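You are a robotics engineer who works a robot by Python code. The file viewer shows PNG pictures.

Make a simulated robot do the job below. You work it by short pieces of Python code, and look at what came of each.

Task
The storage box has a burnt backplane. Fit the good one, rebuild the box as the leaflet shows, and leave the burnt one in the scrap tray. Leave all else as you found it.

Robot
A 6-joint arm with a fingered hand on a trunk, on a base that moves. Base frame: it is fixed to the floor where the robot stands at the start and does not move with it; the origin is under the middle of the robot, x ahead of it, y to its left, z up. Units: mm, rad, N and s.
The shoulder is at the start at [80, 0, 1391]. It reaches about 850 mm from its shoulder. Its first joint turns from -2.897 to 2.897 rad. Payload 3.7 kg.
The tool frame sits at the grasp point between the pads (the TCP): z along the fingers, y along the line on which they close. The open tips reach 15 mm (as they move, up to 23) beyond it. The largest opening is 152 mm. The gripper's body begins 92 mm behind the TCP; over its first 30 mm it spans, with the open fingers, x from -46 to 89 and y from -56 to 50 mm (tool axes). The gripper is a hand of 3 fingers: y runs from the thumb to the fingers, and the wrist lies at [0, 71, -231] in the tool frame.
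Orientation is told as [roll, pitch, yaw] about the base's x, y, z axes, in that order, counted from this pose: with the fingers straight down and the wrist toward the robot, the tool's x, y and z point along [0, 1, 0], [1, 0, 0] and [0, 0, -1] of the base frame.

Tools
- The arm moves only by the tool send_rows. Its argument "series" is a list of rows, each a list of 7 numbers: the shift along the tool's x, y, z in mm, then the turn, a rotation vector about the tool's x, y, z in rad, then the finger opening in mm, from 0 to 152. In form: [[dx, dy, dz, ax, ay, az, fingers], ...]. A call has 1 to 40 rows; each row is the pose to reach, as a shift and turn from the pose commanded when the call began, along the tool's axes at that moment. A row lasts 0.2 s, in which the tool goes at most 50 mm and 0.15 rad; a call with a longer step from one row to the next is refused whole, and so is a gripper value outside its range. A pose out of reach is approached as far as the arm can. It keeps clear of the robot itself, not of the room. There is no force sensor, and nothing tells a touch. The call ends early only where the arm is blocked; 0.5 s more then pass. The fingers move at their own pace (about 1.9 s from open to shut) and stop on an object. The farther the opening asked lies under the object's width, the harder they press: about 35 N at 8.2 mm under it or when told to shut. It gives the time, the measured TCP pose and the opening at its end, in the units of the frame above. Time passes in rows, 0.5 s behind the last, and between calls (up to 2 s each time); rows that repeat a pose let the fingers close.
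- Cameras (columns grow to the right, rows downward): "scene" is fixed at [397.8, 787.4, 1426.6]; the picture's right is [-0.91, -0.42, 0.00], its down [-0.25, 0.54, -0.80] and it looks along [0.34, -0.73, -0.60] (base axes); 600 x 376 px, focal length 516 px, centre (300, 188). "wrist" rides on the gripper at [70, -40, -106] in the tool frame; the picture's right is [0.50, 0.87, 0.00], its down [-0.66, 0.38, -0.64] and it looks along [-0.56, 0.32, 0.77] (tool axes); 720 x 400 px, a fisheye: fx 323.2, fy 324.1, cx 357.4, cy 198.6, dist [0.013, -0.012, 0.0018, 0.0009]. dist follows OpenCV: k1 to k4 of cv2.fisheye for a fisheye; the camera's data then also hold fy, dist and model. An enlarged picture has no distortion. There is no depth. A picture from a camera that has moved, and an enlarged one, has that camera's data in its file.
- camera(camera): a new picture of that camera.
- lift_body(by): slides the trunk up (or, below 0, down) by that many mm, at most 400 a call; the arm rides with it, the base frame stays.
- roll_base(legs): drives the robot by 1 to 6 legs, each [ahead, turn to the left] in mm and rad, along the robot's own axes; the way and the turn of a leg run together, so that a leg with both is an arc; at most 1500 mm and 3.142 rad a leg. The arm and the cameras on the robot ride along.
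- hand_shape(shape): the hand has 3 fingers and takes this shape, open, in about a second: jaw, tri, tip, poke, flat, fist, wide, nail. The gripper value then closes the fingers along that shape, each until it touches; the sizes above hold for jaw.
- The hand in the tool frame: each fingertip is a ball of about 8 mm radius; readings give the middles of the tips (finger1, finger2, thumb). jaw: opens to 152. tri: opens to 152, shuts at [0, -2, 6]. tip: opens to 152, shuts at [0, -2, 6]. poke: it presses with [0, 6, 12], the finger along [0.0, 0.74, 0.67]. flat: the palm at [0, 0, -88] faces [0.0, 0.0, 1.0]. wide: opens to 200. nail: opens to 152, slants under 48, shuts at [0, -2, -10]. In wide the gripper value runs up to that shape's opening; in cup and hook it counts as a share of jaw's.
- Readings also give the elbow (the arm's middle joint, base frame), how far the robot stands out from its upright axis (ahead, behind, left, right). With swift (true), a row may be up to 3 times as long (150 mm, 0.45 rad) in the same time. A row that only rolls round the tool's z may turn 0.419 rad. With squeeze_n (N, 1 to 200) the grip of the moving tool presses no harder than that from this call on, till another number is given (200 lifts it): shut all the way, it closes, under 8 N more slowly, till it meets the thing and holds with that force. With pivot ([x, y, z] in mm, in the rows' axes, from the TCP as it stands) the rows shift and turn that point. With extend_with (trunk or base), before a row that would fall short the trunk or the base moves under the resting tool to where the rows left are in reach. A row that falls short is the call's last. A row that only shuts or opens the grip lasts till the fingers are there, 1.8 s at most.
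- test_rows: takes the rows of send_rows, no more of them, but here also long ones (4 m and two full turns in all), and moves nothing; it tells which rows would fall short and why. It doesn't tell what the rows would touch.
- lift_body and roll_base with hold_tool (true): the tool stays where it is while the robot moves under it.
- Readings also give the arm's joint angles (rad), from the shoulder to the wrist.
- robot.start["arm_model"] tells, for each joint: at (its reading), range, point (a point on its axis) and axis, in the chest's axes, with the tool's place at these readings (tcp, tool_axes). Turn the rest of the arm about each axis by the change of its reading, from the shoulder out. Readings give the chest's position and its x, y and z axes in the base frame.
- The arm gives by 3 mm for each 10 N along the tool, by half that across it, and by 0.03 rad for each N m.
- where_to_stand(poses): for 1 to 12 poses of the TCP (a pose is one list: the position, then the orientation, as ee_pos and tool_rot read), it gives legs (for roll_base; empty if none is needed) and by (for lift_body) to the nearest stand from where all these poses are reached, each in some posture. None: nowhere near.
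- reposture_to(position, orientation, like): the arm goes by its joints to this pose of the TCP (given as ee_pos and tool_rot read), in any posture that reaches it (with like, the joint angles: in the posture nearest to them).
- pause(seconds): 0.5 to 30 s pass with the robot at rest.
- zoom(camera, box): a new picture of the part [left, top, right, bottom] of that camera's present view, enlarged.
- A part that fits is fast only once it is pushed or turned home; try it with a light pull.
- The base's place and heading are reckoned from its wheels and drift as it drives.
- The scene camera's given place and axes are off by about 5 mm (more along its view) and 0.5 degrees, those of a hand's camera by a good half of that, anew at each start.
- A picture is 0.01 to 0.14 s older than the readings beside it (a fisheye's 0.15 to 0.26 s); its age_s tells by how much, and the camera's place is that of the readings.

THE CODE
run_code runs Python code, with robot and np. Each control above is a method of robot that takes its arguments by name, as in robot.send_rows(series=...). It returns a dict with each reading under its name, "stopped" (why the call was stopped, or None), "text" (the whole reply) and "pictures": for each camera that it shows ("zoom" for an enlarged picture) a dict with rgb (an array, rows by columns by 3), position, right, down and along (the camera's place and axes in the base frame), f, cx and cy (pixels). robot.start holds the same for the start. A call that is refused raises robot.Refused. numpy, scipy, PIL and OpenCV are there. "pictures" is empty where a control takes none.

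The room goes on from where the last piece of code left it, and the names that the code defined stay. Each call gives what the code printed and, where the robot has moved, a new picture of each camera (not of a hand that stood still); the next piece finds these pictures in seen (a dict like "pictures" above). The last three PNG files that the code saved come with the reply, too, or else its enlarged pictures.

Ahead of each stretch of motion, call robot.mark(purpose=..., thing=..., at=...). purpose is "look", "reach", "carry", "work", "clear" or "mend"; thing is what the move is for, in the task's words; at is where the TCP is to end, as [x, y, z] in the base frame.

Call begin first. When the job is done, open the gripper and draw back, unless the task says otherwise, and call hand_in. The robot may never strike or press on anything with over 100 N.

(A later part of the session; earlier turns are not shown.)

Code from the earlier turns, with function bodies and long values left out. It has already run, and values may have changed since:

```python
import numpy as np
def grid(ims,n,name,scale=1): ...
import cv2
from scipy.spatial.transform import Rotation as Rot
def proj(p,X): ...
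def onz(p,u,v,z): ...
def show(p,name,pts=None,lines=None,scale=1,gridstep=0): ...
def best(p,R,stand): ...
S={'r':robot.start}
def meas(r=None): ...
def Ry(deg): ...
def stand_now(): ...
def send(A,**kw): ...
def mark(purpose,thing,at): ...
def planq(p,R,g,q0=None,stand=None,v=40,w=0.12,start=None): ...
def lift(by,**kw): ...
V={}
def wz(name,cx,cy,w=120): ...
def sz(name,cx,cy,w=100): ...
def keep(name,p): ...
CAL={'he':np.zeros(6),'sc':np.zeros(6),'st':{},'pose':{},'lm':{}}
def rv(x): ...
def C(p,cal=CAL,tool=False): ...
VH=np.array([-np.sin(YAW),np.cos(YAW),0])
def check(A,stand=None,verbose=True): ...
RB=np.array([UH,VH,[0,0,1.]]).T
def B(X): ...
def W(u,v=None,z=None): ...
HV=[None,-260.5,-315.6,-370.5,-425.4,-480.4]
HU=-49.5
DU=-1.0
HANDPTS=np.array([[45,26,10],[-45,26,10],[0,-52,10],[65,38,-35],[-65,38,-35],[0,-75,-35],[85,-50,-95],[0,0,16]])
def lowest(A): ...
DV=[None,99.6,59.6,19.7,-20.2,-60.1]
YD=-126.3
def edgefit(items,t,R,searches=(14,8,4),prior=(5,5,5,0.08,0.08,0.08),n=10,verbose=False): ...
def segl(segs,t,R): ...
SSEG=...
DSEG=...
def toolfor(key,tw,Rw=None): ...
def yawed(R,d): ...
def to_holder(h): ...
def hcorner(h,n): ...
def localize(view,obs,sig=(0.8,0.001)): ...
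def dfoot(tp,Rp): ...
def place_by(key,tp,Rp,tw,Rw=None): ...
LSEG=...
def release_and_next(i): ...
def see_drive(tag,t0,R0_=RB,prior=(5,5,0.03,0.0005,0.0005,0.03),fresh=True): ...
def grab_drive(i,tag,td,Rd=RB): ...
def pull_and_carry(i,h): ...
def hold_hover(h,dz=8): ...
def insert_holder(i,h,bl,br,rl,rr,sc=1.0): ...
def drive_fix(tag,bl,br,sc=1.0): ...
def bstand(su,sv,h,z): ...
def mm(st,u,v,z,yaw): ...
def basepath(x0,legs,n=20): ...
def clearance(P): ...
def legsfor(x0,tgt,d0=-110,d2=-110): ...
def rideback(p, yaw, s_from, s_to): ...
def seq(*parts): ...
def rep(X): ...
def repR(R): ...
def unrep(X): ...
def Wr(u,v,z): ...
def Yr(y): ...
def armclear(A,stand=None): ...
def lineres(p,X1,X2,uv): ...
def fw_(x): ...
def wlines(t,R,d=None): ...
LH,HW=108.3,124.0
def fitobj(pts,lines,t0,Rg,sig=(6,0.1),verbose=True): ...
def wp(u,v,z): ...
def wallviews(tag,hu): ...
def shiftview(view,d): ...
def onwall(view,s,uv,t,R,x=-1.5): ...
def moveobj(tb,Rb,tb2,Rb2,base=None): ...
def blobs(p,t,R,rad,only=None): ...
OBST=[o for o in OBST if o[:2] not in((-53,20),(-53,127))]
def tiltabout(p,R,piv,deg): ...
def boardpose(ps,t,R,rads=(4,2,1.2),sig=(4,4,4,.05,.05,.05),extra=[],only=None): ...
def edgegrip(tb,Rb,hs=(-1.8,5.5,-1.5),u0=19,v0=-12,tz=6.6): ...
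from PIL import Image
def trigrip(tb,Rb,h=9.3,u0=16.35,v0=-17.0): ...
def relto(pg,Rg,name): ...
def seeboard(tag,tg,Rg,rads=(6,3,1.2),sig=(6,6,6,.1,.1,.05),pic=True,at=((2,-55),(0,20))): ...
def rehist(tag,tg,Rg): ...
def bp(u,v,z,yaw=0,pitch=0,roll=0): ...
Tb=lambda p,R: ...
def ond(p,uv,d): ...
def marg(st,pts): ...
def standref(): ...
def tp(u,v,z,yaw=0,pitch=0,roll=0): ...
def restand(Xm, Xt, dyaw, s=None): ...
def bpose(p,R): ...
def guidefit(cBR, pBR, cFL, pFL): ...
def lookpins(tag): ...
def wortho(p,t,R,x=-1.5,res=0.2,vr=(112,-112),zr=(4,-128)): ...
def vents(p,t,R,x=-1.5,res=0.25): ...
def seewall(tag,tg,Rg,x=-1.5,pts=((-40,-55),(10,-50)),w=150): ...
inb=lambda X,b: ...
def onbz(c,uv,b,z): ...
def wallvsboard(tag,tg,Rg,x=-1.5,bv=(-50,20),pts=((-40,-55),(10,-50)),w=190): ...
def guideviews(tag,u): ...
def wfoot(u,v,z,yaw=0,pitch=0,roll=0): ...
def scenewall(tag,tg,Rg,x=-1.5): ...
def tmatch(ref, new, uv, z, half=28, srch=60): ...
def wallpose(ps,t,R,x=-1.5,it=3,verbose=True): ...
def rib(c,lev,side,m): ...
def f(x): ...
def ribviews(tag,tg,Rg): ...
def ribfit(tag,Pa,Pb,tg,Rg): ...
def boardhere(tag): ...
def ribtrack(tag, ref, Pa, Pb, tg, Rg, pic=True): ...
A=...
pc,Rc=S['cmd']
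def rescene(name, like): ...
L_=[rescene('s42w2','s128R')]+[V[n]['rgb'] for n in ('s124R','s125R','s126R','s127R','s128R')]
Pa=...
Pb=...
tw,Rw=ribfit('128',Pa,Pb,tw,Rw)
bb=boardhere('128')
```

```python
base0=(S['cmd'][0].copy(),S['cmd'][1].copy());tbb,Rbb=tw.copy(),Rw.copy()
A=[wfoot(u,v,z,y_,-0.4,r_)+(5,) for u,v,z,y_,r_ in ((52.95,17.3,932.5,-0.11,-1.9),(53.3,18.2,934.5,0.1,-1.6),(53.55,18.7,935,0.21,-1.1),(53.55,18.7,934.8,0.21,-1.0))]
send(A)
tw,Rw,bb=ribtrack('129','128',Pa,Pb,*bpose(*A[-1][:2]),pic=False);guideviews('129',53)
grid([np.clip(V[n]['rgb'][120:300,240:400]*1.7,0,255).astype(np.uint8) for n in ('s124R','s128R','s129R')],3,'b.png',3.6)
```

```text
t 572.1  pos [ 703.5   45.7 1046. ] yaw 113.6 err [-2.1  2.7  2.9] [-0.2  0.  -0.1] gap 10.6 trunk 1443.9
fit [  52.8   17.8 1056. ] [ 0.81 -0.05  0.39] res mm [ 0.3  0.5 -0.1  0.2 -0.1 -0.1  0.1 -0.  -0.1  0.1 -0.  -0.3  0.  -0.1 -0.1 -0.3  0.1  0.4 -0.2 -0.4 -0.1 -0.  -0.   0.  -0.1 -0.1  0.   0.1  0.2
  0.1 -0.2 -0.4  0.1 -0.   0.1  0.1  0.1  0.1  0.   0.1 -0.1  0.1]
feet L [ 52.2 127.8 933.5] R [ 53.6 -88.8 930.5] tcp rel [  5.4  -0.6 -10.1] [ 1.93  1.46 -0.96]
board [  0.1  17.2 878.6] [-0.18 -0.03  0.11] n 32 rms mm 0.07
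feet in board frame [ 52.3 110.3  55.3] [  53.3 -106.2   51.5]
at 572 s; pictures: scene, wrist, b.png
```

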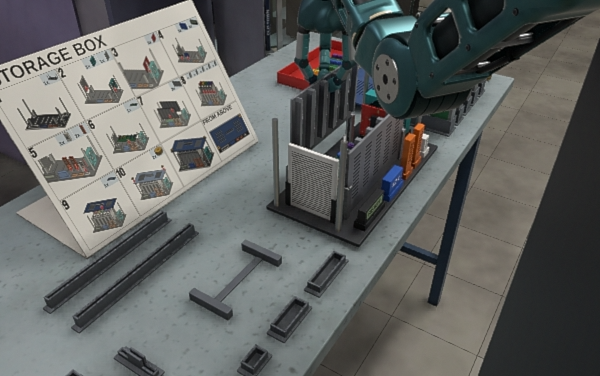

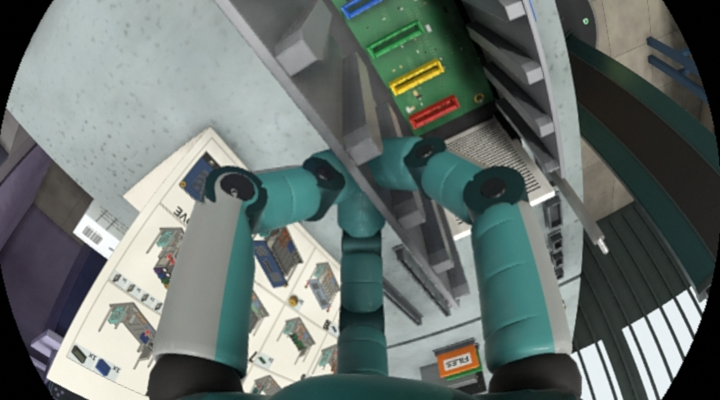

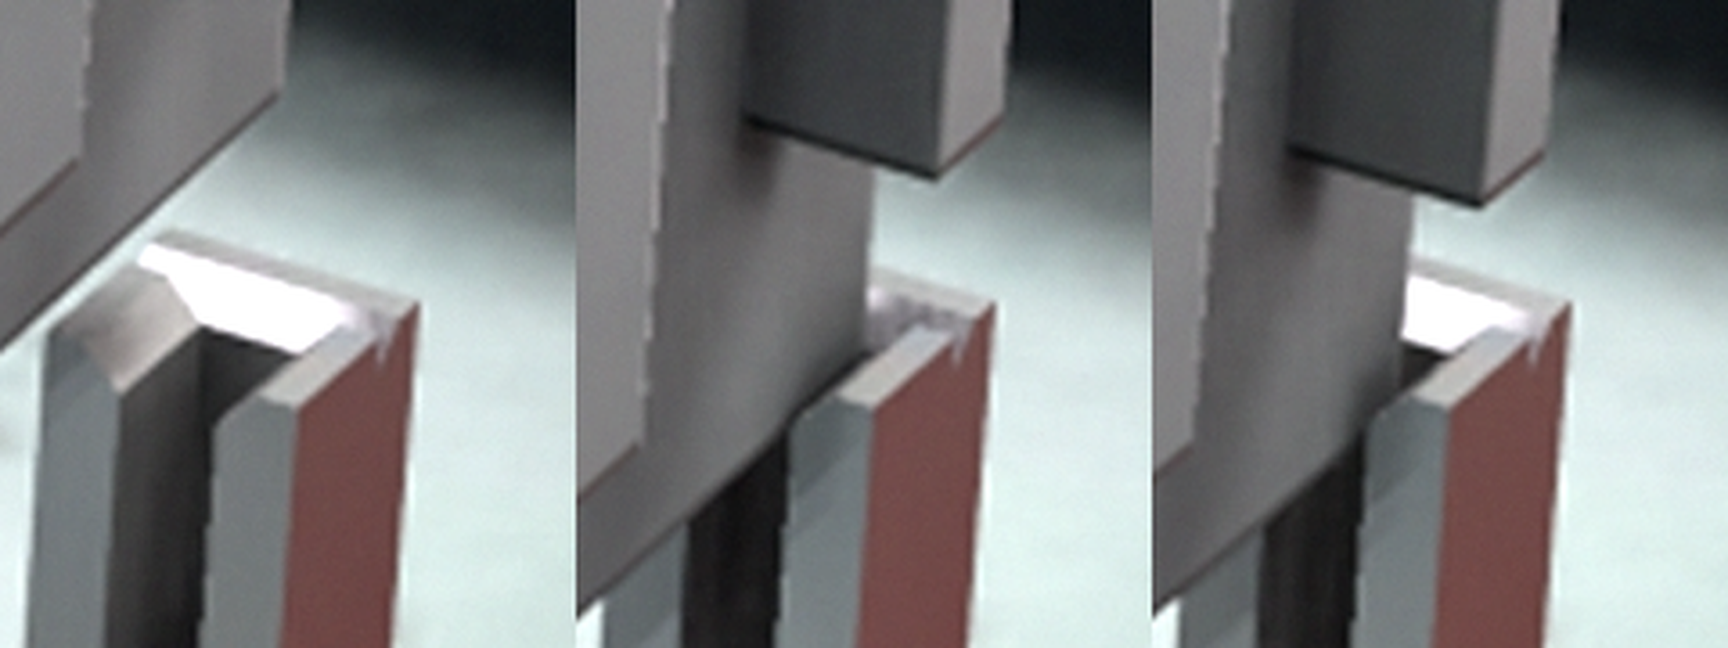

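```python
base0=(S['cmd'][0].copy(),S['cmd'][1].copy());tbb,Rbb=tw.copy(),Rw.copy()
mark('carry','back wall',S['cmd'][0]-[0,0,60])
A=[wfoot(u,v,z,y_,-0.05,r_)+(5,) for u,v,z,y_,r_ in ((53.2,18.3,931.8,0.2,0.7),(53.35,17.8,931,0.14,0.55),(53.35,17.7,929,0.14,0.3),(53.35,17.7,926.5,0.14,0.1),(53.35,17.7,924,0.14,0),(53.35,17.7,922.3,0.14,0),(53.35,17.7,922,0.14,0))]
send(A)
tw,Rw,bb=ribtrack('130','128',Pa,Pb,*bpose(*A[-1][:2]),pic=False);guideviews('130',53)
```

```text
t 573.8  pos [ 704.6   46.2 1036.1] yaw 113.6 err [-1.4  3.5  3. ] [ 0.1 -0.3  0.1] gap 10.6 trunk 1443.9
fit [  54.    18.4 1046.1] [ 0.3  -0.01  0.13] res mm [ 0.4  0.6 -0.1  0.2 -0.1 -0.1  0.   0.  -0.2  0.1  0.  -0.3  0.  -0.1 -0.  -0.2  0.1  0.2 -0.3 -0.2 -0.  -0.1 -0.   0.  -0.1 -0.1 -0.   0.   0.2
  0.  -0.2 -0.7  0.2  0.1  0.1  0.1  0.1  0.1  0.   0.  -0.1  0.2]
feet L [ 53.8 127.4 922.7] R [ 54.3 -89.2 921.5] tcp rel [  5.4  -0.6 -10.1] [ 1.97  1.22 -0.68]
board [  0.7  18.5 879. ] [-0.05 -0.03  0.11] n 32 rms mm 0.07
feet in board frame [ 53.3 108.7  43.7] [  53.4 -107.9   42.4]
at 574 s; pictures: scene, wrist, b.png
```

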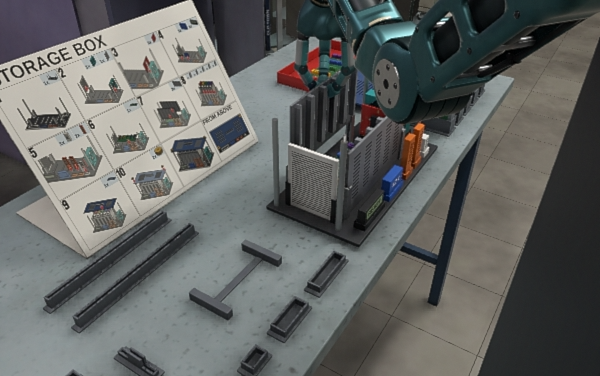

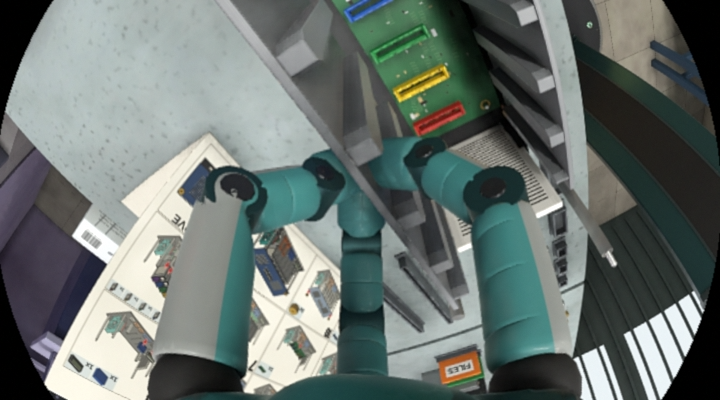

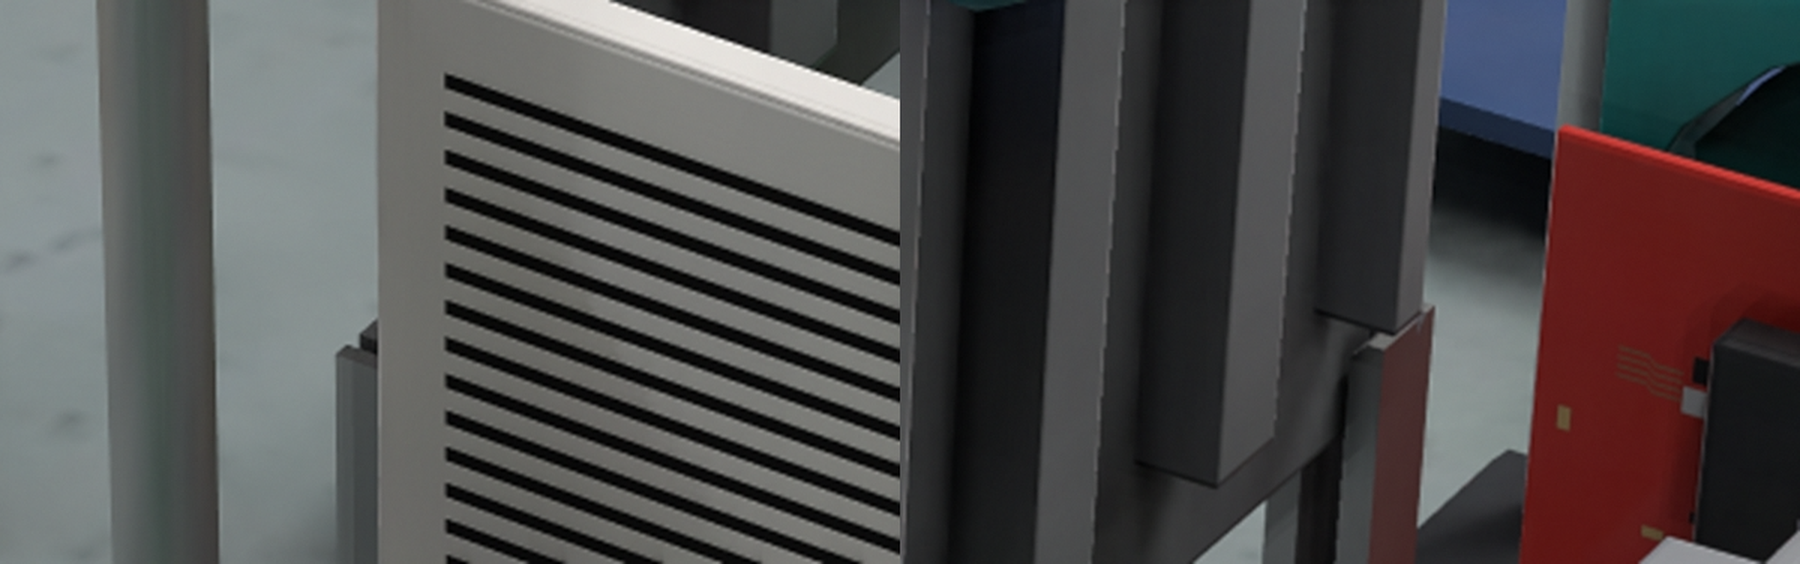

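```python
base0=(S['cmd'][0].copy(),S['cmd'][1].copy());tbb,Rbb=tw.copy(),Rw.copy()
A=[wfoot(53.9,18.9,z,0.1,0,r_)+(5,) for z,r_ in ((920,0.2),(916,0.05),(911,0),(904,0),(896,0),(888,0),(881,0),(876,0),(873,0),(871.3,0),(871,0))]
send(A)
tw,Rw,bb=ribtrack('131','128',Pa,Pb,*bpose(*A[-1][:2]),pic=False)
sz('s131',*proj(C('s113'),W(53,-40,975)),110);grid([V['s131']['rgb'],rescene('s42w2','s131')],2,'b.png',1.5)
```

```text
t 576.1  pos [704.4  46.4 985. ] yaw 113.5 err [-1.6  3.3  3. ] [-0.3 -0.1  0.1] gap 10.6 trunk 1443.9
fit [ 52.8  17.8 997.3] [-2.86 -1.41 -0.43] res mm [ 0.6  0.6 -0.5 -0.4 -0.2 -0.5  0.3 -0.1 -0.2 -0.1 -0.7 -0.5 -0.4 -0.1  0.2  0.2  0.5  0.5  0.3  0.4  0.2  0.7  0.4  0.7  0.1 -0.1  0.2  0.   0.1
 -0.1  0.   0.1 -1.  -1.4]
feet L [ 56.7 119.8 868.1] R [ 54.9 -96.6 878.9] tcp rel [  5.6   1.1 -12.2] [ 4.43  2.75 -0.13]
board [ -0.1  19.2 878.4] [-0.07 -0.04  0.1 ] n 25 rms mm 0.07
feet in board frame [ 56.9 100.5 -10.2] [  54.8 -115.9    0.4]
at 576 s; pictures: scene, wrist, b.png
```

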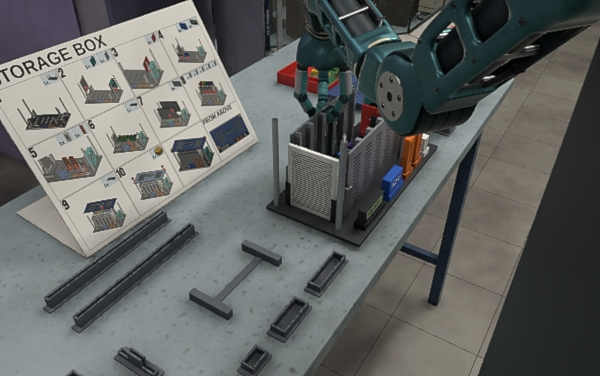

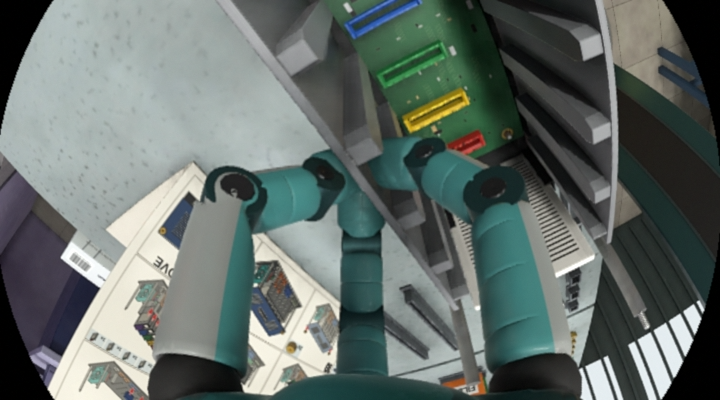

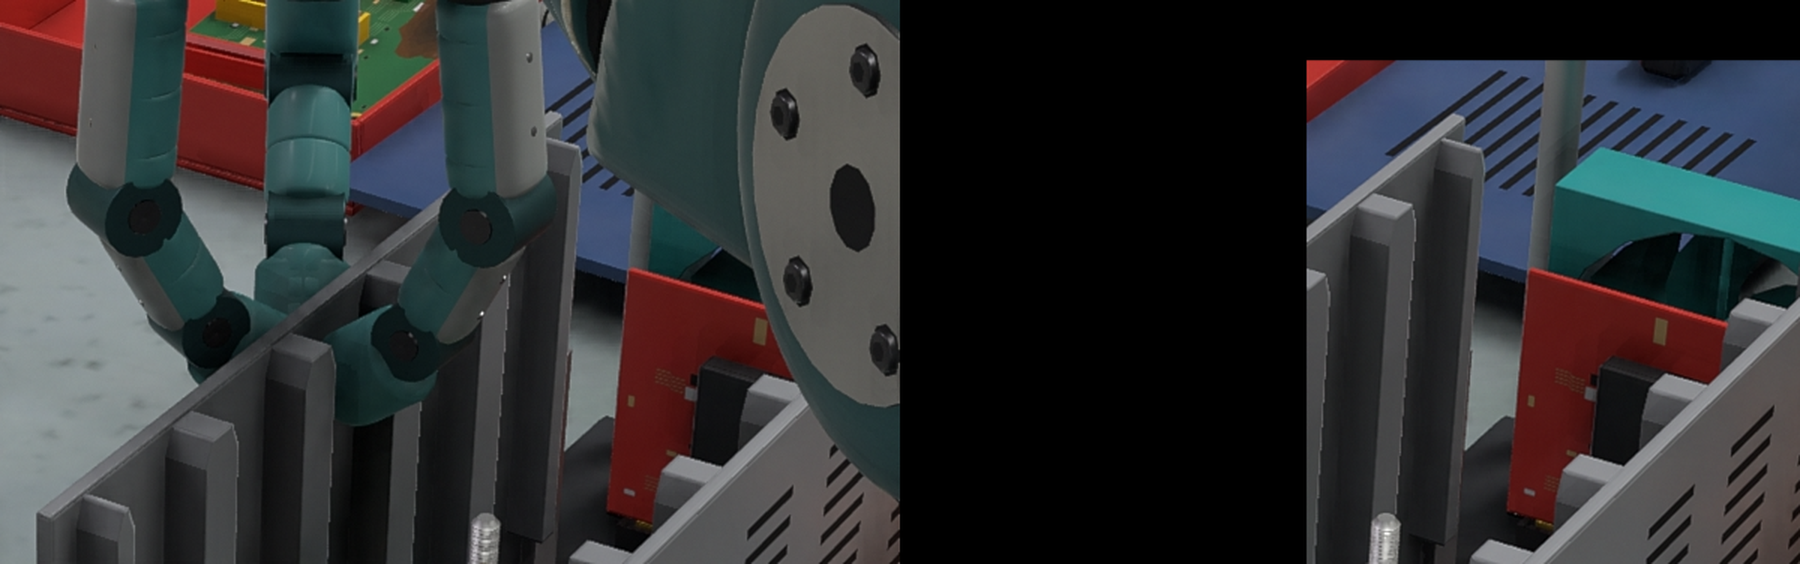

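```python
pc,Rc=S['cmd']
mark('work','back wall',pc-[0,0,3])
send([(pc-[0,0,1.8],Rc,5),(pc-[0,0,3.2],Rc,5)])
pc,Rc=S['cmd']
mark('clear','back wall',pc+[0,0,45])
send([(pc+[0,0,1],Rc,16),(pc+[0,0,3],Rc,30),(pc+[0,0,10],Rc,32),(pc+[0,0,28],Rc,32),(pc+[0,0,44.7],Rc,32),(pc+[0,0,45],Rc,32)])
sz('s132',*proj(C('s113'),W(53,-40,975)),110);grid([V['s132']['rgb'],rescene('s42w2','s132')],2,'b.png',1.5)
print(DSEG,SSEG,LSEG,sep='\n')
```

```text
t 576.6  pos [704.5  46.5 984.8] yaw 113.5 err [-1.5  3.4  6. ] [-0.3 -0.1  0.1] gap 10.7 trunk 1443.1
t 578.6  pos [ 705.3   47.7 1027.6] yaw 113.6 err [-0.7  4.6  3.8] [-0.3 -0.   0.2] gap 30.3 trunk 1443.0
[((50, -11, -128.6), (50, 11, -128.6)), ((49.3, 13, -15), (49.3, 13, -125)), ((49.3, -13, -15), (49.3, -13, -125)), ((50, -11, -4.17), (50, 11, -4.17)), ((47, 13, -0.8), (8, 13, -0.8)), ((47, -13, -0.8), (8, -13, -0.8)), ((34.5, -3.5, 0), (34.5, 3.5, 0)), ((-40, 13, -0.8), (-48, 13, -0.8)), ((-40, -13, -0.8), (-48, -13, -0.8)), ((-17.2, -4, 14.4), (-17.2, 4, 14.4))]
[((43.8, 13, -82), (43.8, 13, -122)), ((-43.8, 13, -82), (-43.8, 13, -122)), ((40, 13, -80.5), (-40, 13, -80.5)), ((40, 13, -124.5), (-40, 13, -124.5)), ((50, 12.5, -30), (50, 12.5, -80)), ((-49.7, 12.7, -10), (-49.7, 12.7, -120)), ((-49.6, -12.6, -10), (-49.6, -12.6, -120))]
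[((-46.3, -8, 0), (-46.3, 8, 0)), ((-44, 10, 0), (-23, 10, 0)), ((-44, -10, 0), (-23, -10, 0)), ((-20.3, 9.5, 0), (-20.3, 7.5, 0)), ((-20.3, -9.5, 0), (-20.3, -7.5, 0)), ((45, 13, -0.8), (-10, 13, -0.8)), ((45, -13, -0.8), (-10, -13, -0.8)), ((34.5, -3.5, 0), (34.5, 3.5, 0))]
at 579 s; pictures: scene, wrist, b.png
```

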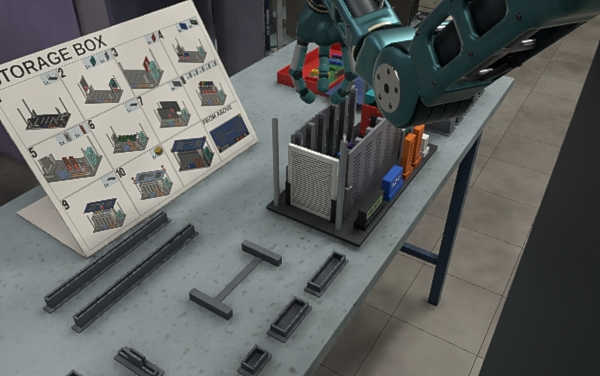

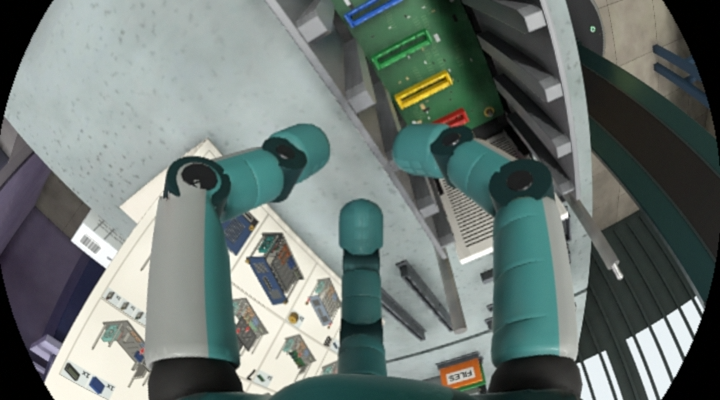

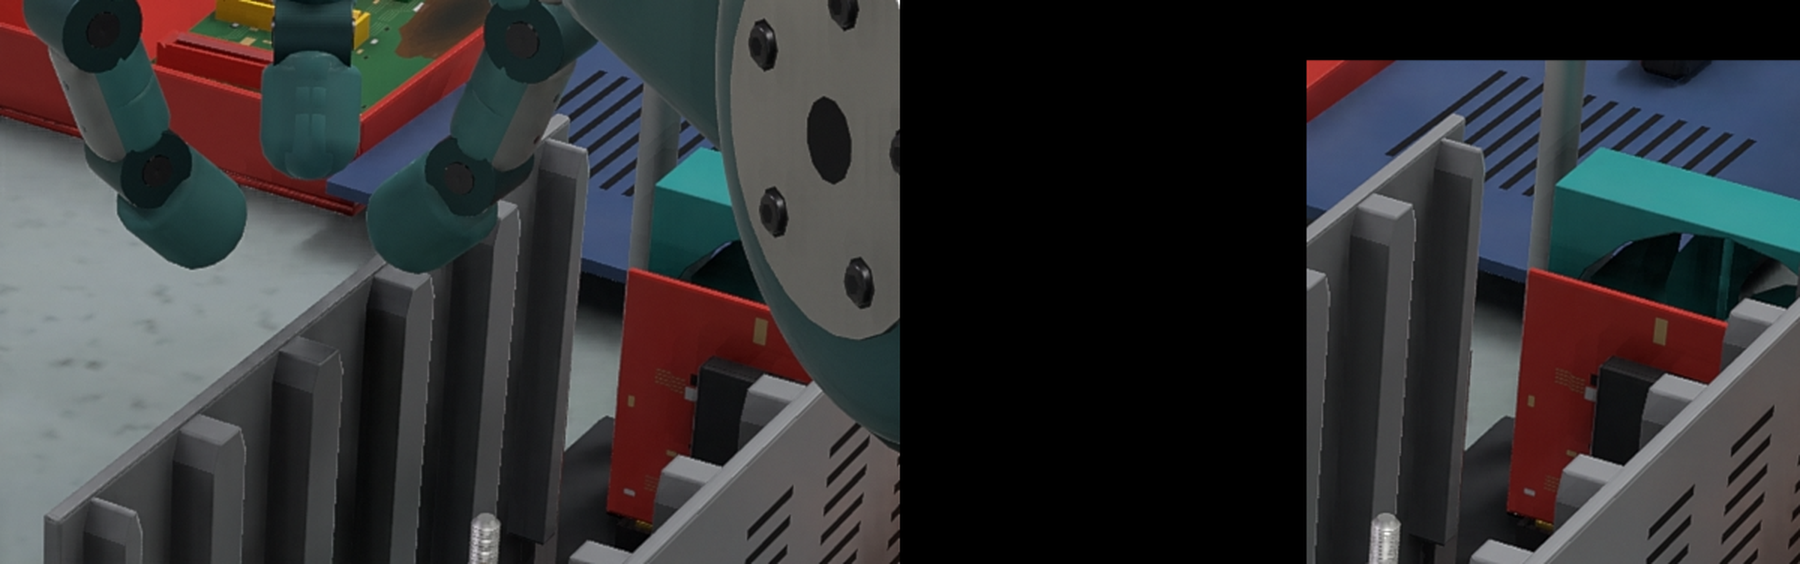

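```python
c=C(keep('w132',robot.camera(camera='wrist')['pictures']['wrist']))
bb=boardhere('132')
ims=[]
for n,X in [('B1',W(50,-15,996)),('B2',W(50,105,996)),('F1',W(-51,20,996)),('F2',W(-51,100,996))]:
    wz('w132'+n,*proj(c,X),70)
    L=[[bb[0]+bb[1]@np.array([u,v,117]) for v in np.linspace(-108,108,40)] for u in ((50,53) if n[0]=='B' else (-50,-53))]
    ims.append(show(C('w132'+n),None,None,L))
grid(ims,2,'a.png',1.1)
```

```text
board [  1.   20.3 879.9] [ 0.02 -0.    0.14] n 29 rms mm 0.06
at 579 s; pictures: a.png
```

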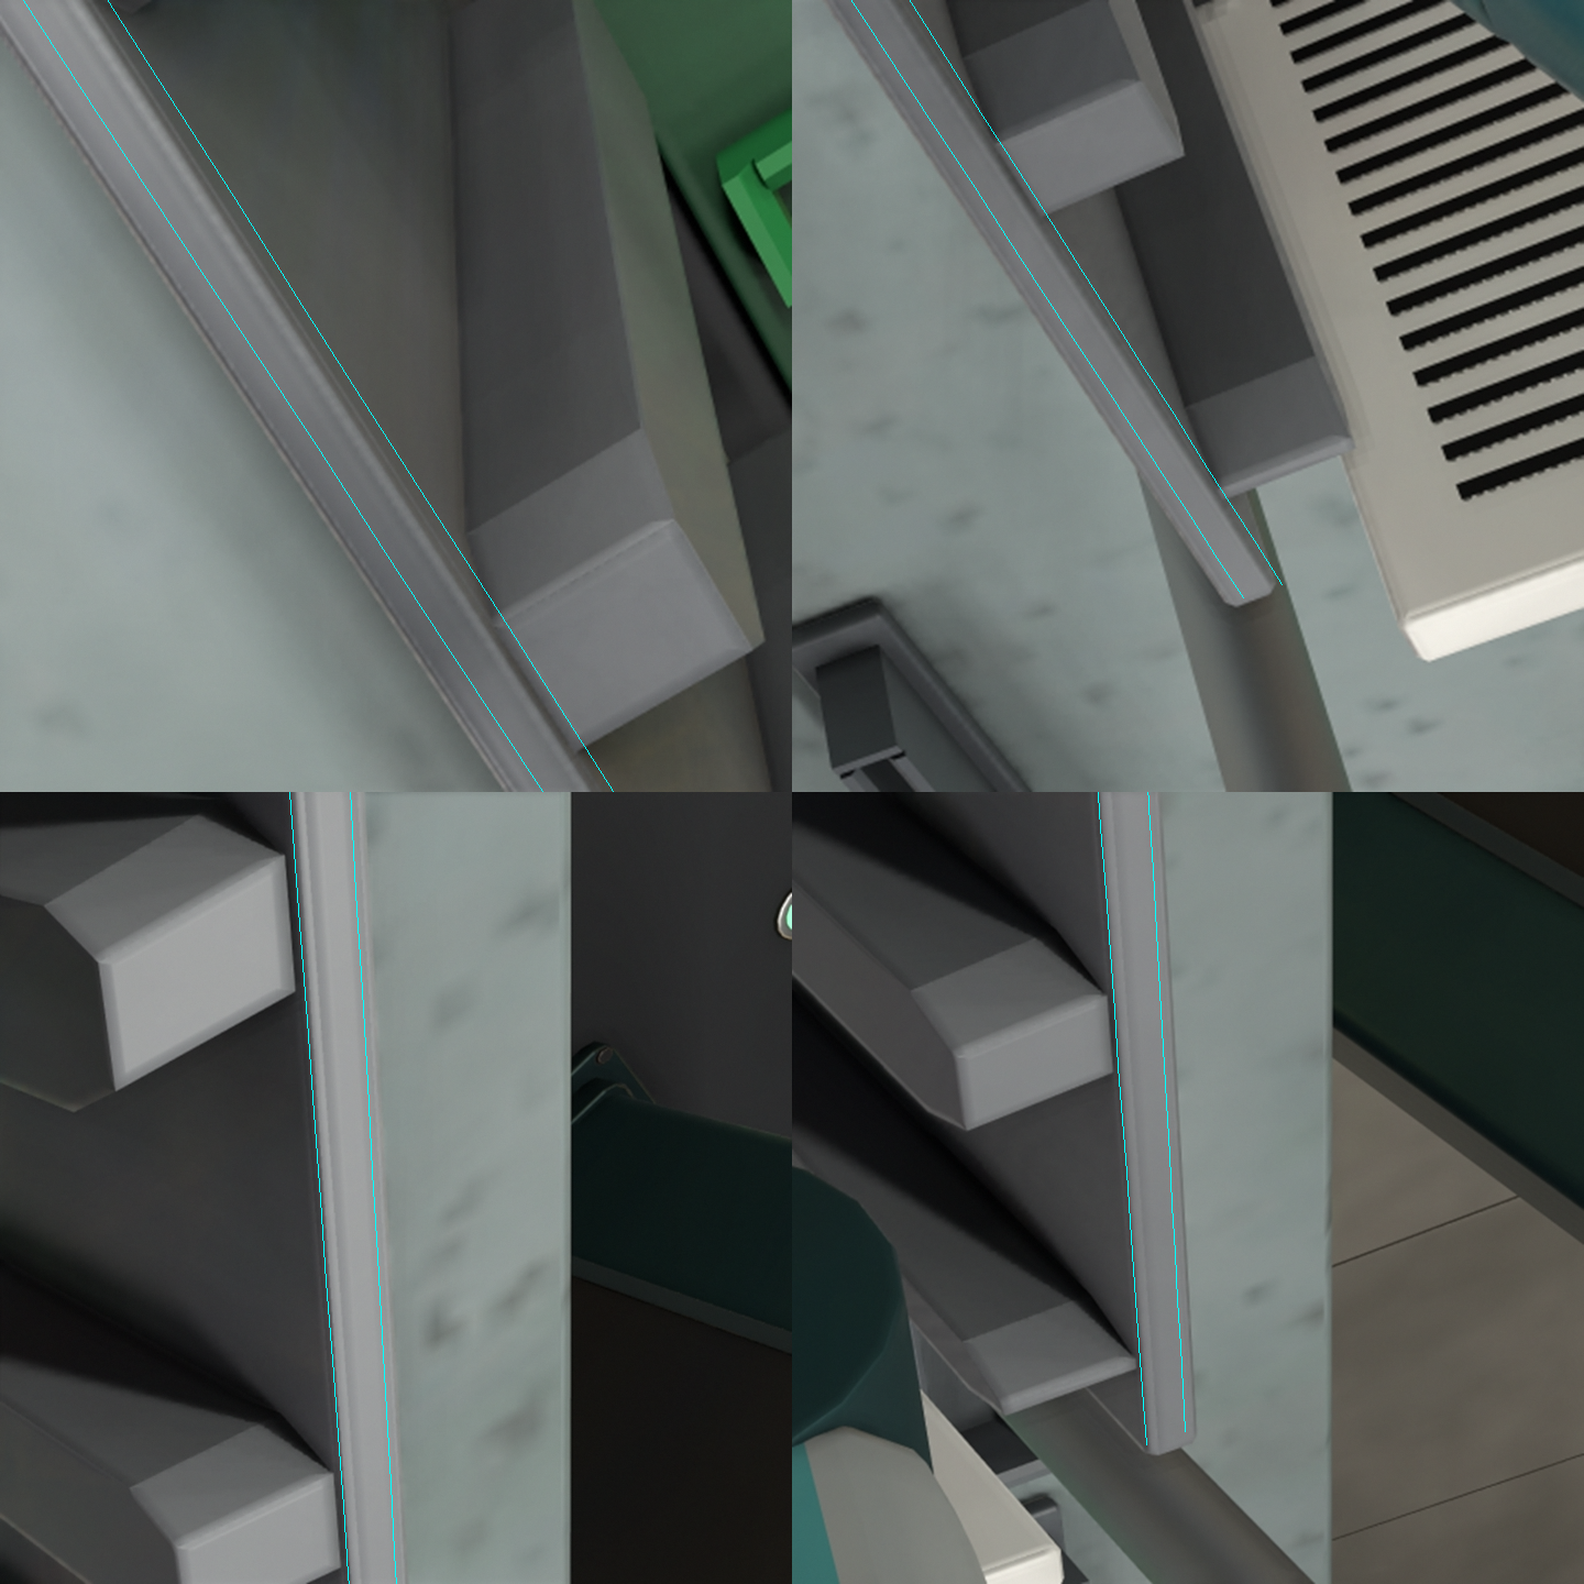

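```python
restand(bb[0],W(-0.3,19.3,879.3)+[0,0,bb[0][2]-879.3],0)
x4=standref();SA=(145.,-122.,np.radians(-79.4),1475)
LEGS=legsfor(x4[:3],SA,110,110);P=basepath(x4[:3],LEGS);print(LEGS,clearance(P))
for ph,yw_ in [(W(57,19,1120),113.6),(W(30,0,1130),113.6),(W(0,-30,1140),116)]:
    path=[rideback(ph,yw_,(*P[i],1475),x4[:3]+(1475,)) for i in range(0,61,6)]
    print([B(q).round().tolist() for q,y in path],path[-1][1])
    pa,ya=path[-1];qa,ma=best(pa,Ry(ya),SA)
    g_=S['g'];A=planq(W(HU-7,HV[1],1050),YD,24,q0=qa,stand=SA,w=0.135,start=(pa,Ry(ya)))
    print(len(A),round(ma,2),check(A,SA),lowest(A));print([B(p).round().tolist() for p,R,g in A[::3]])
```

```text
[[110, -0.6824627933430174], [418.2978580275047, 0.0], [110, 0.521242342971599]] (-224, 337)
[[57.0, 19.0, 1120.0], [-22.0, -96.0, 1120.0], [-122.0, -193.0, 1120.0], [-241.0, -267.0, 1120.0], [-302.0, -368.0, 1120.0], [-330.0, -490.0, 1120.0], [-358.0, -613.0, 1120.0], [-348.0, -699.0, 1120.0], [-261.0, -704.0, 1120.0], [-175.0, -695.0, 1120.0], [-90.0, -673.0, 1120.0]] 104.36274862251942
rows 37 min margin 0.20 at 36 max joint step 0.15
37 0.22 True [1103, 1101, 1098, 1097, 1098, 1101, 1104, 1105, 1108, 1110, 1112, 1115, 1117, 1118, 1116, 1114, 1113, 1111, 1109, 1107, 1105, 1102, 1100, 1094, 1088, 1081, 1075, 1069, 1063, 1057, 1049, 1043, 1039, 1037, 1035, 1034, 1034]
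[[-81.0, -664.0, 1119.0], [-25.0, -616.0, 1117.0], [28.0, -570.0, 1128.0], [70.0, -534.0, 1145.0], [99.0, -508.0, 1161.0], [116.0, -490.0, 1170.0], [121.0, -475.0, 1168.0], [113.0, -459.0, 1153.0], [95.0, -435.0, 1129.0], [65.0, -400.0, 1099.0], [26.0, -354.0, 1072.0], [-22.0, -300.0, 1054.0], [-57.0, -261.0, 1050.0]]
[[30.0, -0.0, 1130.0], [-52.0, -109.0, 1130.0], [-155.0, -200.0, 1130.0], [-274.0, -267.0, 1130.0], [-335.0, -366.0, 1130.0], [-363.0, -488.0, 1130.0], [-391.0, -610.0, 1130.0], [-381.0, -698.0, 1130.0], [-294.0, -708.0, 1130.0], [-206.0, -704.0, 1130.0], [-120.0, -687.0, 1130.0]] 104.36274862251942
rows 37 min margin 0.20 at 36 max joint step 0.15
37 0.15 True [1113, 1111, 1108, 1106, 1107, 1110, 1113, 1115, 1117, 1119, 1122, 1124, 1126, 1126, 1124, 1122, 1120, 1118, 1116, 1113, 1111, 1108, 1105, 1099, 1093, 1086, 1079, 1072, 1066, 1060, 1051, 1044, 1040, 1037, 1036, 1034, 1034]
[[-110.0, -679.0, 1129.0], [-49.0, -630.0, 1127.0], [7.0, -584.0, 1137.0], [53.0, -547.0, 1154.0], [85.0, -520.0, 1170.0], [105.0, -500.0, 1179.0], [112.0, -484.0, 1176.0], [107.0, -466.0, 1160.0], [91.0, -440.0, 1133.0], [63.0, -404.0, 1103.0], [25.0, -357.0, 1074.0], [-22.0, -301.0, 1055.0], [-57.0, -261.0, 1050.0]]
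[[0.0, -30.0, 1140.0], [-88.0, -133.0, 1140.0], [-194.0, -215.0, 1140.0], [-316.0, -275.0, 1140.0], [-377.0, -370.0, 1140.0], [-405.0, -493.0, 1140.0], [-433.0, -615.0, 1140.0], [-423.0, -705.0, 1140.0], [-334.0, -721.0, 1140.0], [-244.0, -723.0, 1140.0], [-155.0, -712.0, 1140.0]] 106.76274862251942
rows 37 min margin 0.10 at 0 max joint step 0.15
37 0.04 True [1122, 1121, 1117, 1115, 1116, 1119, 1123, 1125, 1127, 1130, 1132, 1134, 1136, 1136, 1133, 1131, 1129, 1126, 1124, 1121, 1118, 1115, 1112, 1106, 1099, 1092, 1084, 1077, 1070, 1062, 1053, 1046, 1041, 1038, 1036, 1034, 1034]
[[-144.0, -704.0, 1138.0], [-77.0, -653.0, 1137.0], [-16.0, -605.0, 1147.0], [34.0, -566.0, 1164.0], [71.0, -536.0, 1180.0], [95.0, -514.0, 1189.0], [105.0, -496.0, 1185.0], [104.0, -476.0, 1168.0], [89.0, -449.0, 1140.0], [63.0, -410.0, 1107.0], [25.0, -361.0, 1077.0], [-22.0, -302.0, 1056.0], [-57.0, -261.0, 1050.0]]
at 579 s; pictures: none, as the robot has not moved
```

```python
mark('reach','drive 5',W(HU-7,HV[1],1050))
lift(1475-stand_now()[3])
A=seq(('p',[(Wr(57,19,1118),None,24)],dict(v=30)))
if check(A):
    send(A)
    r=robot.roll_base(legs=LEGS);S['r']=r;print(r['text'])
    S['cmd']=meas();S['stand']=5;CAL['st'][5]=CAL['st'][4].copy()
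    print(standref(),SA,B(unrep(meas()[0])))
    keep('w133',robot.camera(camera='wrist')['pictures']['wrist']);Image.fromarray(V['w133']['rgb']).resize((1440,800)).save('a.png')
```

```text
t 579.6  pos [ 704.9   46.4 1058.4] yaw 113.6 err [-1.1  3.3  2.6] [-0.3 -0.   0.2] gap 30.3 trunk 1473.0
rows 4 min margin 0.22 at 3 max joint step 0.07
t 580.8  pos [ 702.3   53.5 1121.6] yaw 113.5 err [-1.7  5.3  3.6] [-0.4 -0.2  0.1] gap 23.9 trunk 1473.0
t: 587.2
ee_pos: [481.1, -614.1, 1121.2]
tool_rot: [0.01, -0.035, 1.808]
finger_gap: 23.9
shape: jaw
fingertips: [[17.6, 9.7, 6.2], [-18.4, 10.7, 6.1], [-0.2, -19.4, 6.1]]
joint angles: [-0.515, 0.67, 0.0, 1.532, -0.281, -1.595, -2.782]
elbow: [317.6, -373.3, 1230.2]
trunk travel left (down, up): [-834.0, 6.0]
robot x, y, heading: [152.9, -109.9, -1.391]
stands out: [623.0, 268.0, 304.0, 304.0]
chest position: [151.9, -114.1, 1473.1]
chest axes: [[0.1798, -0.9837, -0.0007], [0.9837, 0.1798, -0.0005], [0.0006, -0.0006, 1.0]]
(np.float64(146.71975789953981), np.float64(-113.74300814393125), np.float64(-1.397419695049171), 1473.1) (145.0, -122.0, np.float64(-1.3857914260834978), 1475) [ -96.97 -662.61 1121.2 ]
at 587 s; pictures: scene, wrist, a.png
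```

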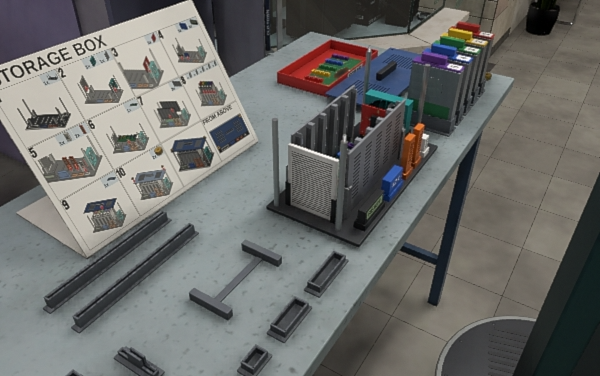

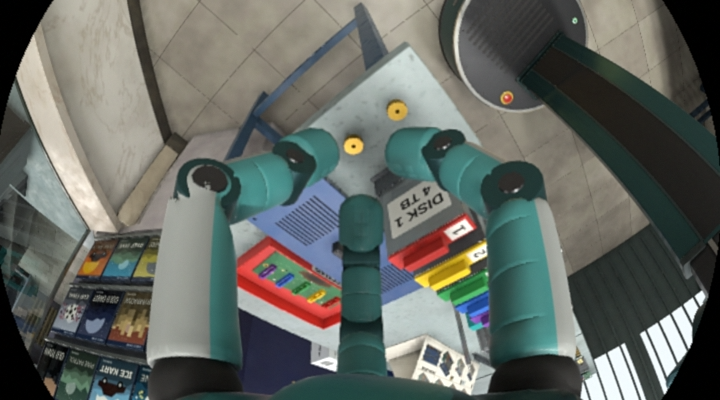

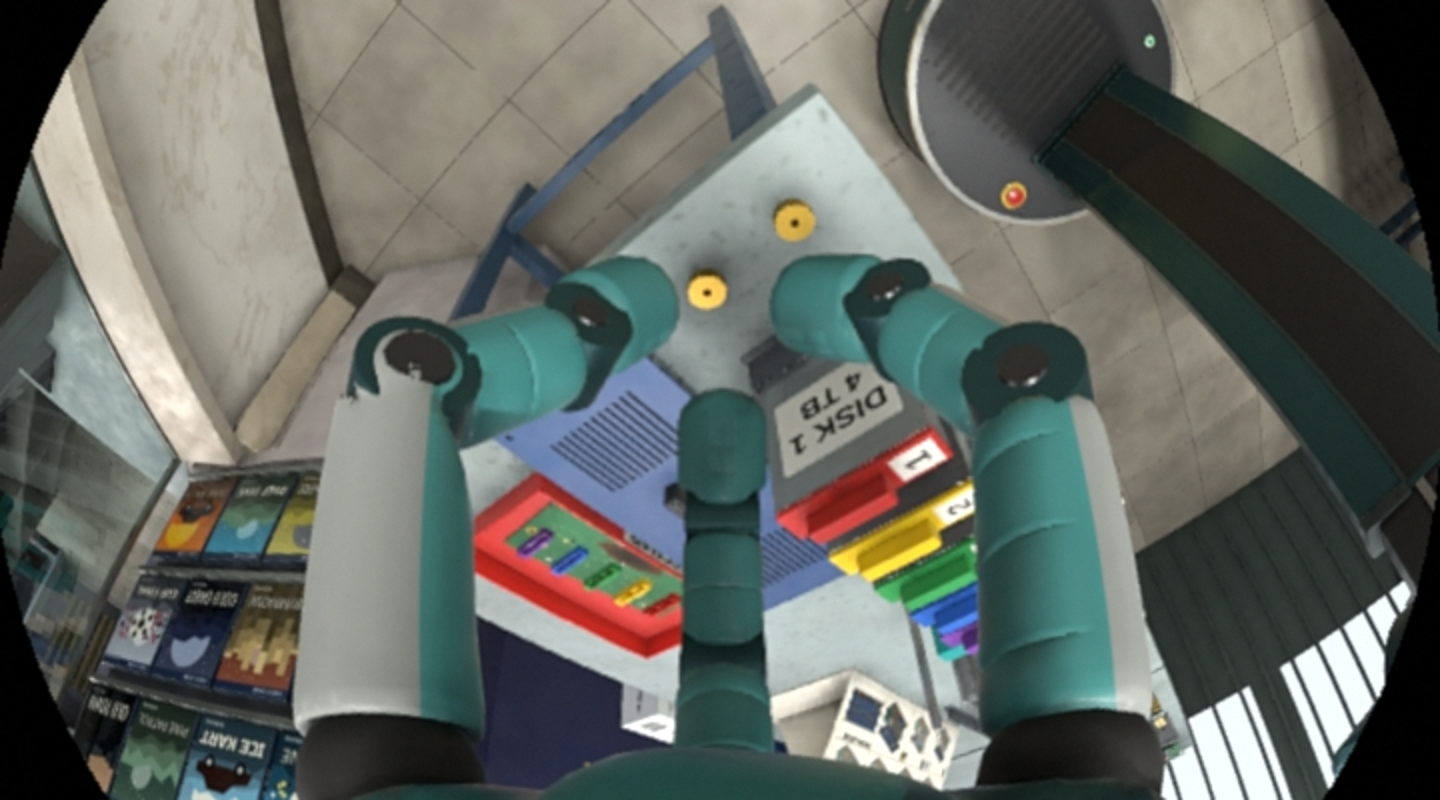

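```python
c=C('w133');n1=onz(c,795/2,223/2,874.6);n2=onz(c,707/2,293/2,874.6);print(B(n1),B(n2))
restand((n1+n2)/2,W(-52.9,-568,874.6),0);print(CAL['st'][5])
P1=Wr(HU-7,HV[1],1050)
A=planq(P1,Yr(YD),24,w=0.135)
A+=[(A[-1][0]+[0,0,-0.3],A[-1][1],24)]
ok=check(A);print(lowest(A),armclear(A))
obst=np.array([Wr(*o) for o in OBST[:4]])
print(min(np.linalg.norm((HANDPTS@R.T+p)[:,None]-obst[None],axis=2).min() for p,R,g in A))
if ok:
    mark('reach','drive 5',P1);send(A)
    td,Rd=see_drive('wd5n',W(HU,HV[1],1003.5))
    show(C('wd5n'),'a.png',None,segl(LSEG,td,Rd),1.3)
```

```text
[ -84.82 -564.3   874.6 ] [ -12.67 -561.52  874.6 ]
[-9.04 -7.94 -0.01]
rows 37 min margin 0.20 at 35 max joint step 0.15
[1104, 1102, 1100, 1099, 1100, 1101, 1103, 1105, 1107, 1109, 1111, 1114, 1115, 1116, 1114, 1113, 1111, 1109, 1107, 1105, 1102, 1100, 1094, 1088, 1082, 1076, 1069, 1063, 1057, 1050, 1044, 1039, 1037, 1035, 1034, 1034, 1034] (254, 29, (-50, -370, 1019), [-299.0, -306.0, 1165.0])
61.08867131991179
t 594.8  pos [ 567.  -213.  1051.5] yaw -125.9 err [-0.2  0.6  1.8] [ 0.   0.  -0.1] gap 23.9 trunk 1473.4
drive top [ -53.61 -259.61 1003.51] [0.   0.01 0.72] (0.56, 69, 70)
at 595 s; pictures: scene, wrist, a.png
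```

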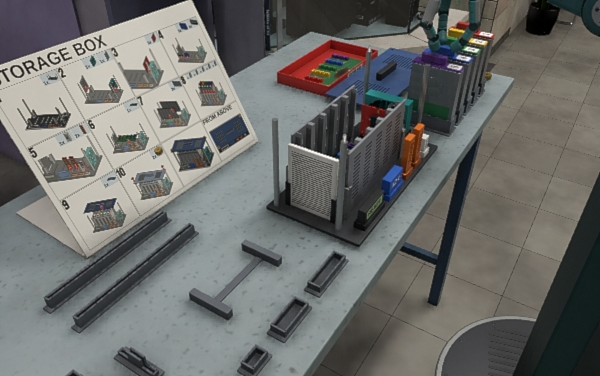

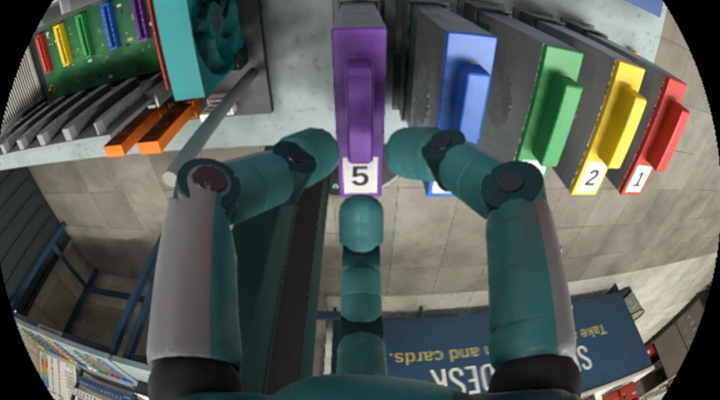

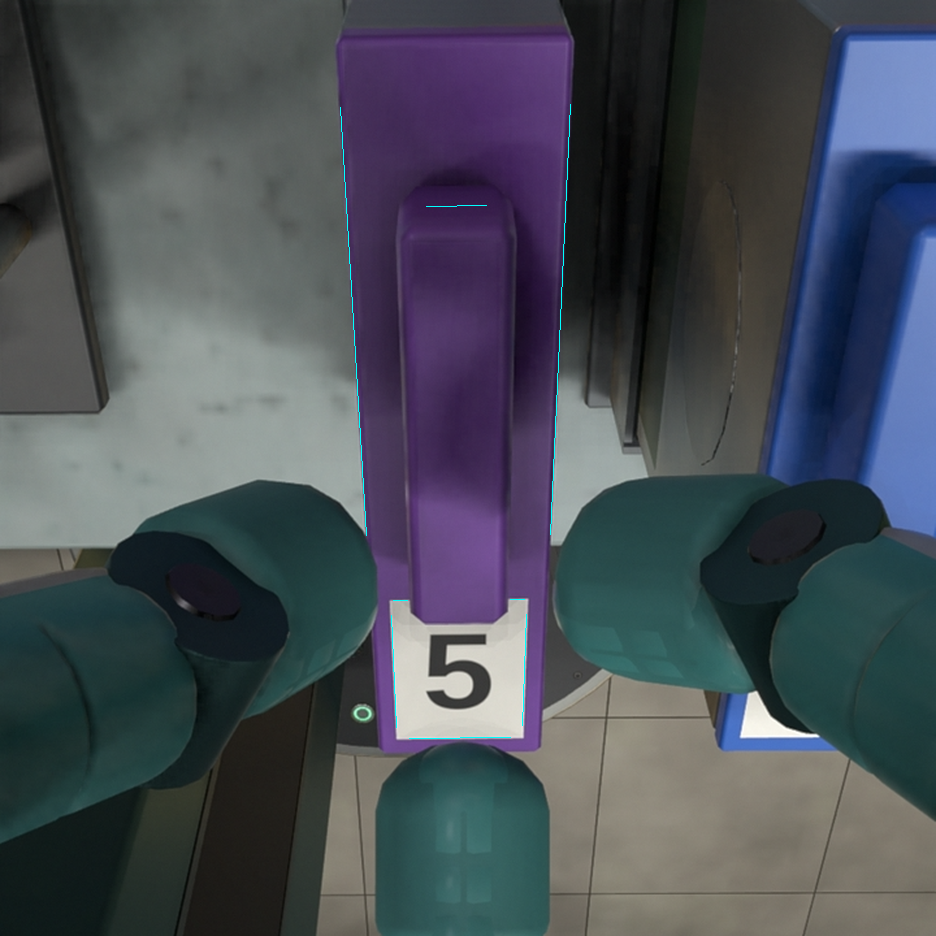

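```python
CSEG=LSEG[:7]+[DSEG[3]]
print([k for k in V if k.startswith('wd') or k.startswith('wp') or k.startswith('wh') or k.startswith('wi')])
for nm,t0 in [('wd5',W(DU,DV[5],1019.8)),('wd4',W(DU,DV[4],1019.8)),('wd5n',td)]:
    t_,R_,e=edgefit([(C(nm),CSEG)],t0,RB,searches=(18,8,4),prior=(5,5,4,0.01,0.002,0.03),verbose=True);print(nm,B(t_),np.degrees(Rot.from_matrix(RB.T@R_).as_rotvec()),e)
    if nm=='wd5': im0=show(C(nm),None,None,segl(CSEG+[LSEG[7]],t_,R_))
grid([im0,show(C('wd5n'),None,None,segl(CSEG+[LSEG[7]],t_,R_))],2,'a.png',1.2)
print(DV,HV)
```

```text
['wd2', 'wp2a', 'wp2b', 'wh2a', 'wh2b', 'wi2a', 'wi2b', 'wd3', 'wp3a', 'wp3b', 'wh3a', 'wh3b', 'wi3a', 'wi3b', 'wd4', 'wp4a', 'wp4b', 'wh4a', 'wh4b', 'wi4a', 'wd5', 'wp5a', 'wp5b', 'wh5a', 'wh5b', 'wi5a', 'wd5n']
seg resid {0: -0.0, 1: 0.1, 2: -0.1, 3: -0.0, 4: 0.0, 5: -0.1, 6: -0.0}
wd5 [  -0.    -58.81 1019.08] [ 0.02 -0.    0.07] (0.05, 69, 70)
seg resid {0: -0.3, 1: -0.3, 2: 0.2, 3: -0.2, 4: 0.4, 5: 0.5, 6: -0.4, 7: -0.2}
wd4 [   0.35  -19.88 1020.93] [-0.15  0.01  0.13] (0.28, 75, 80)
seg resid {0: -0.2, 1: 0.0, 2: 0.0, 3: -0.3, 4: 0.2, 5: 1.0, 6: -0.9, 7: -0.2}
wd5n [ -52.07 -259.58 1005.75] [0.19 0.05 0.74] (0.23, 78, 80)
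[None, 99.6, 59.6, 19.7, -20.2, -60.1] [None, -260.5, -315.6, -370.5, -425.4, -480.4]
at 595 s; pictures: a.png
```

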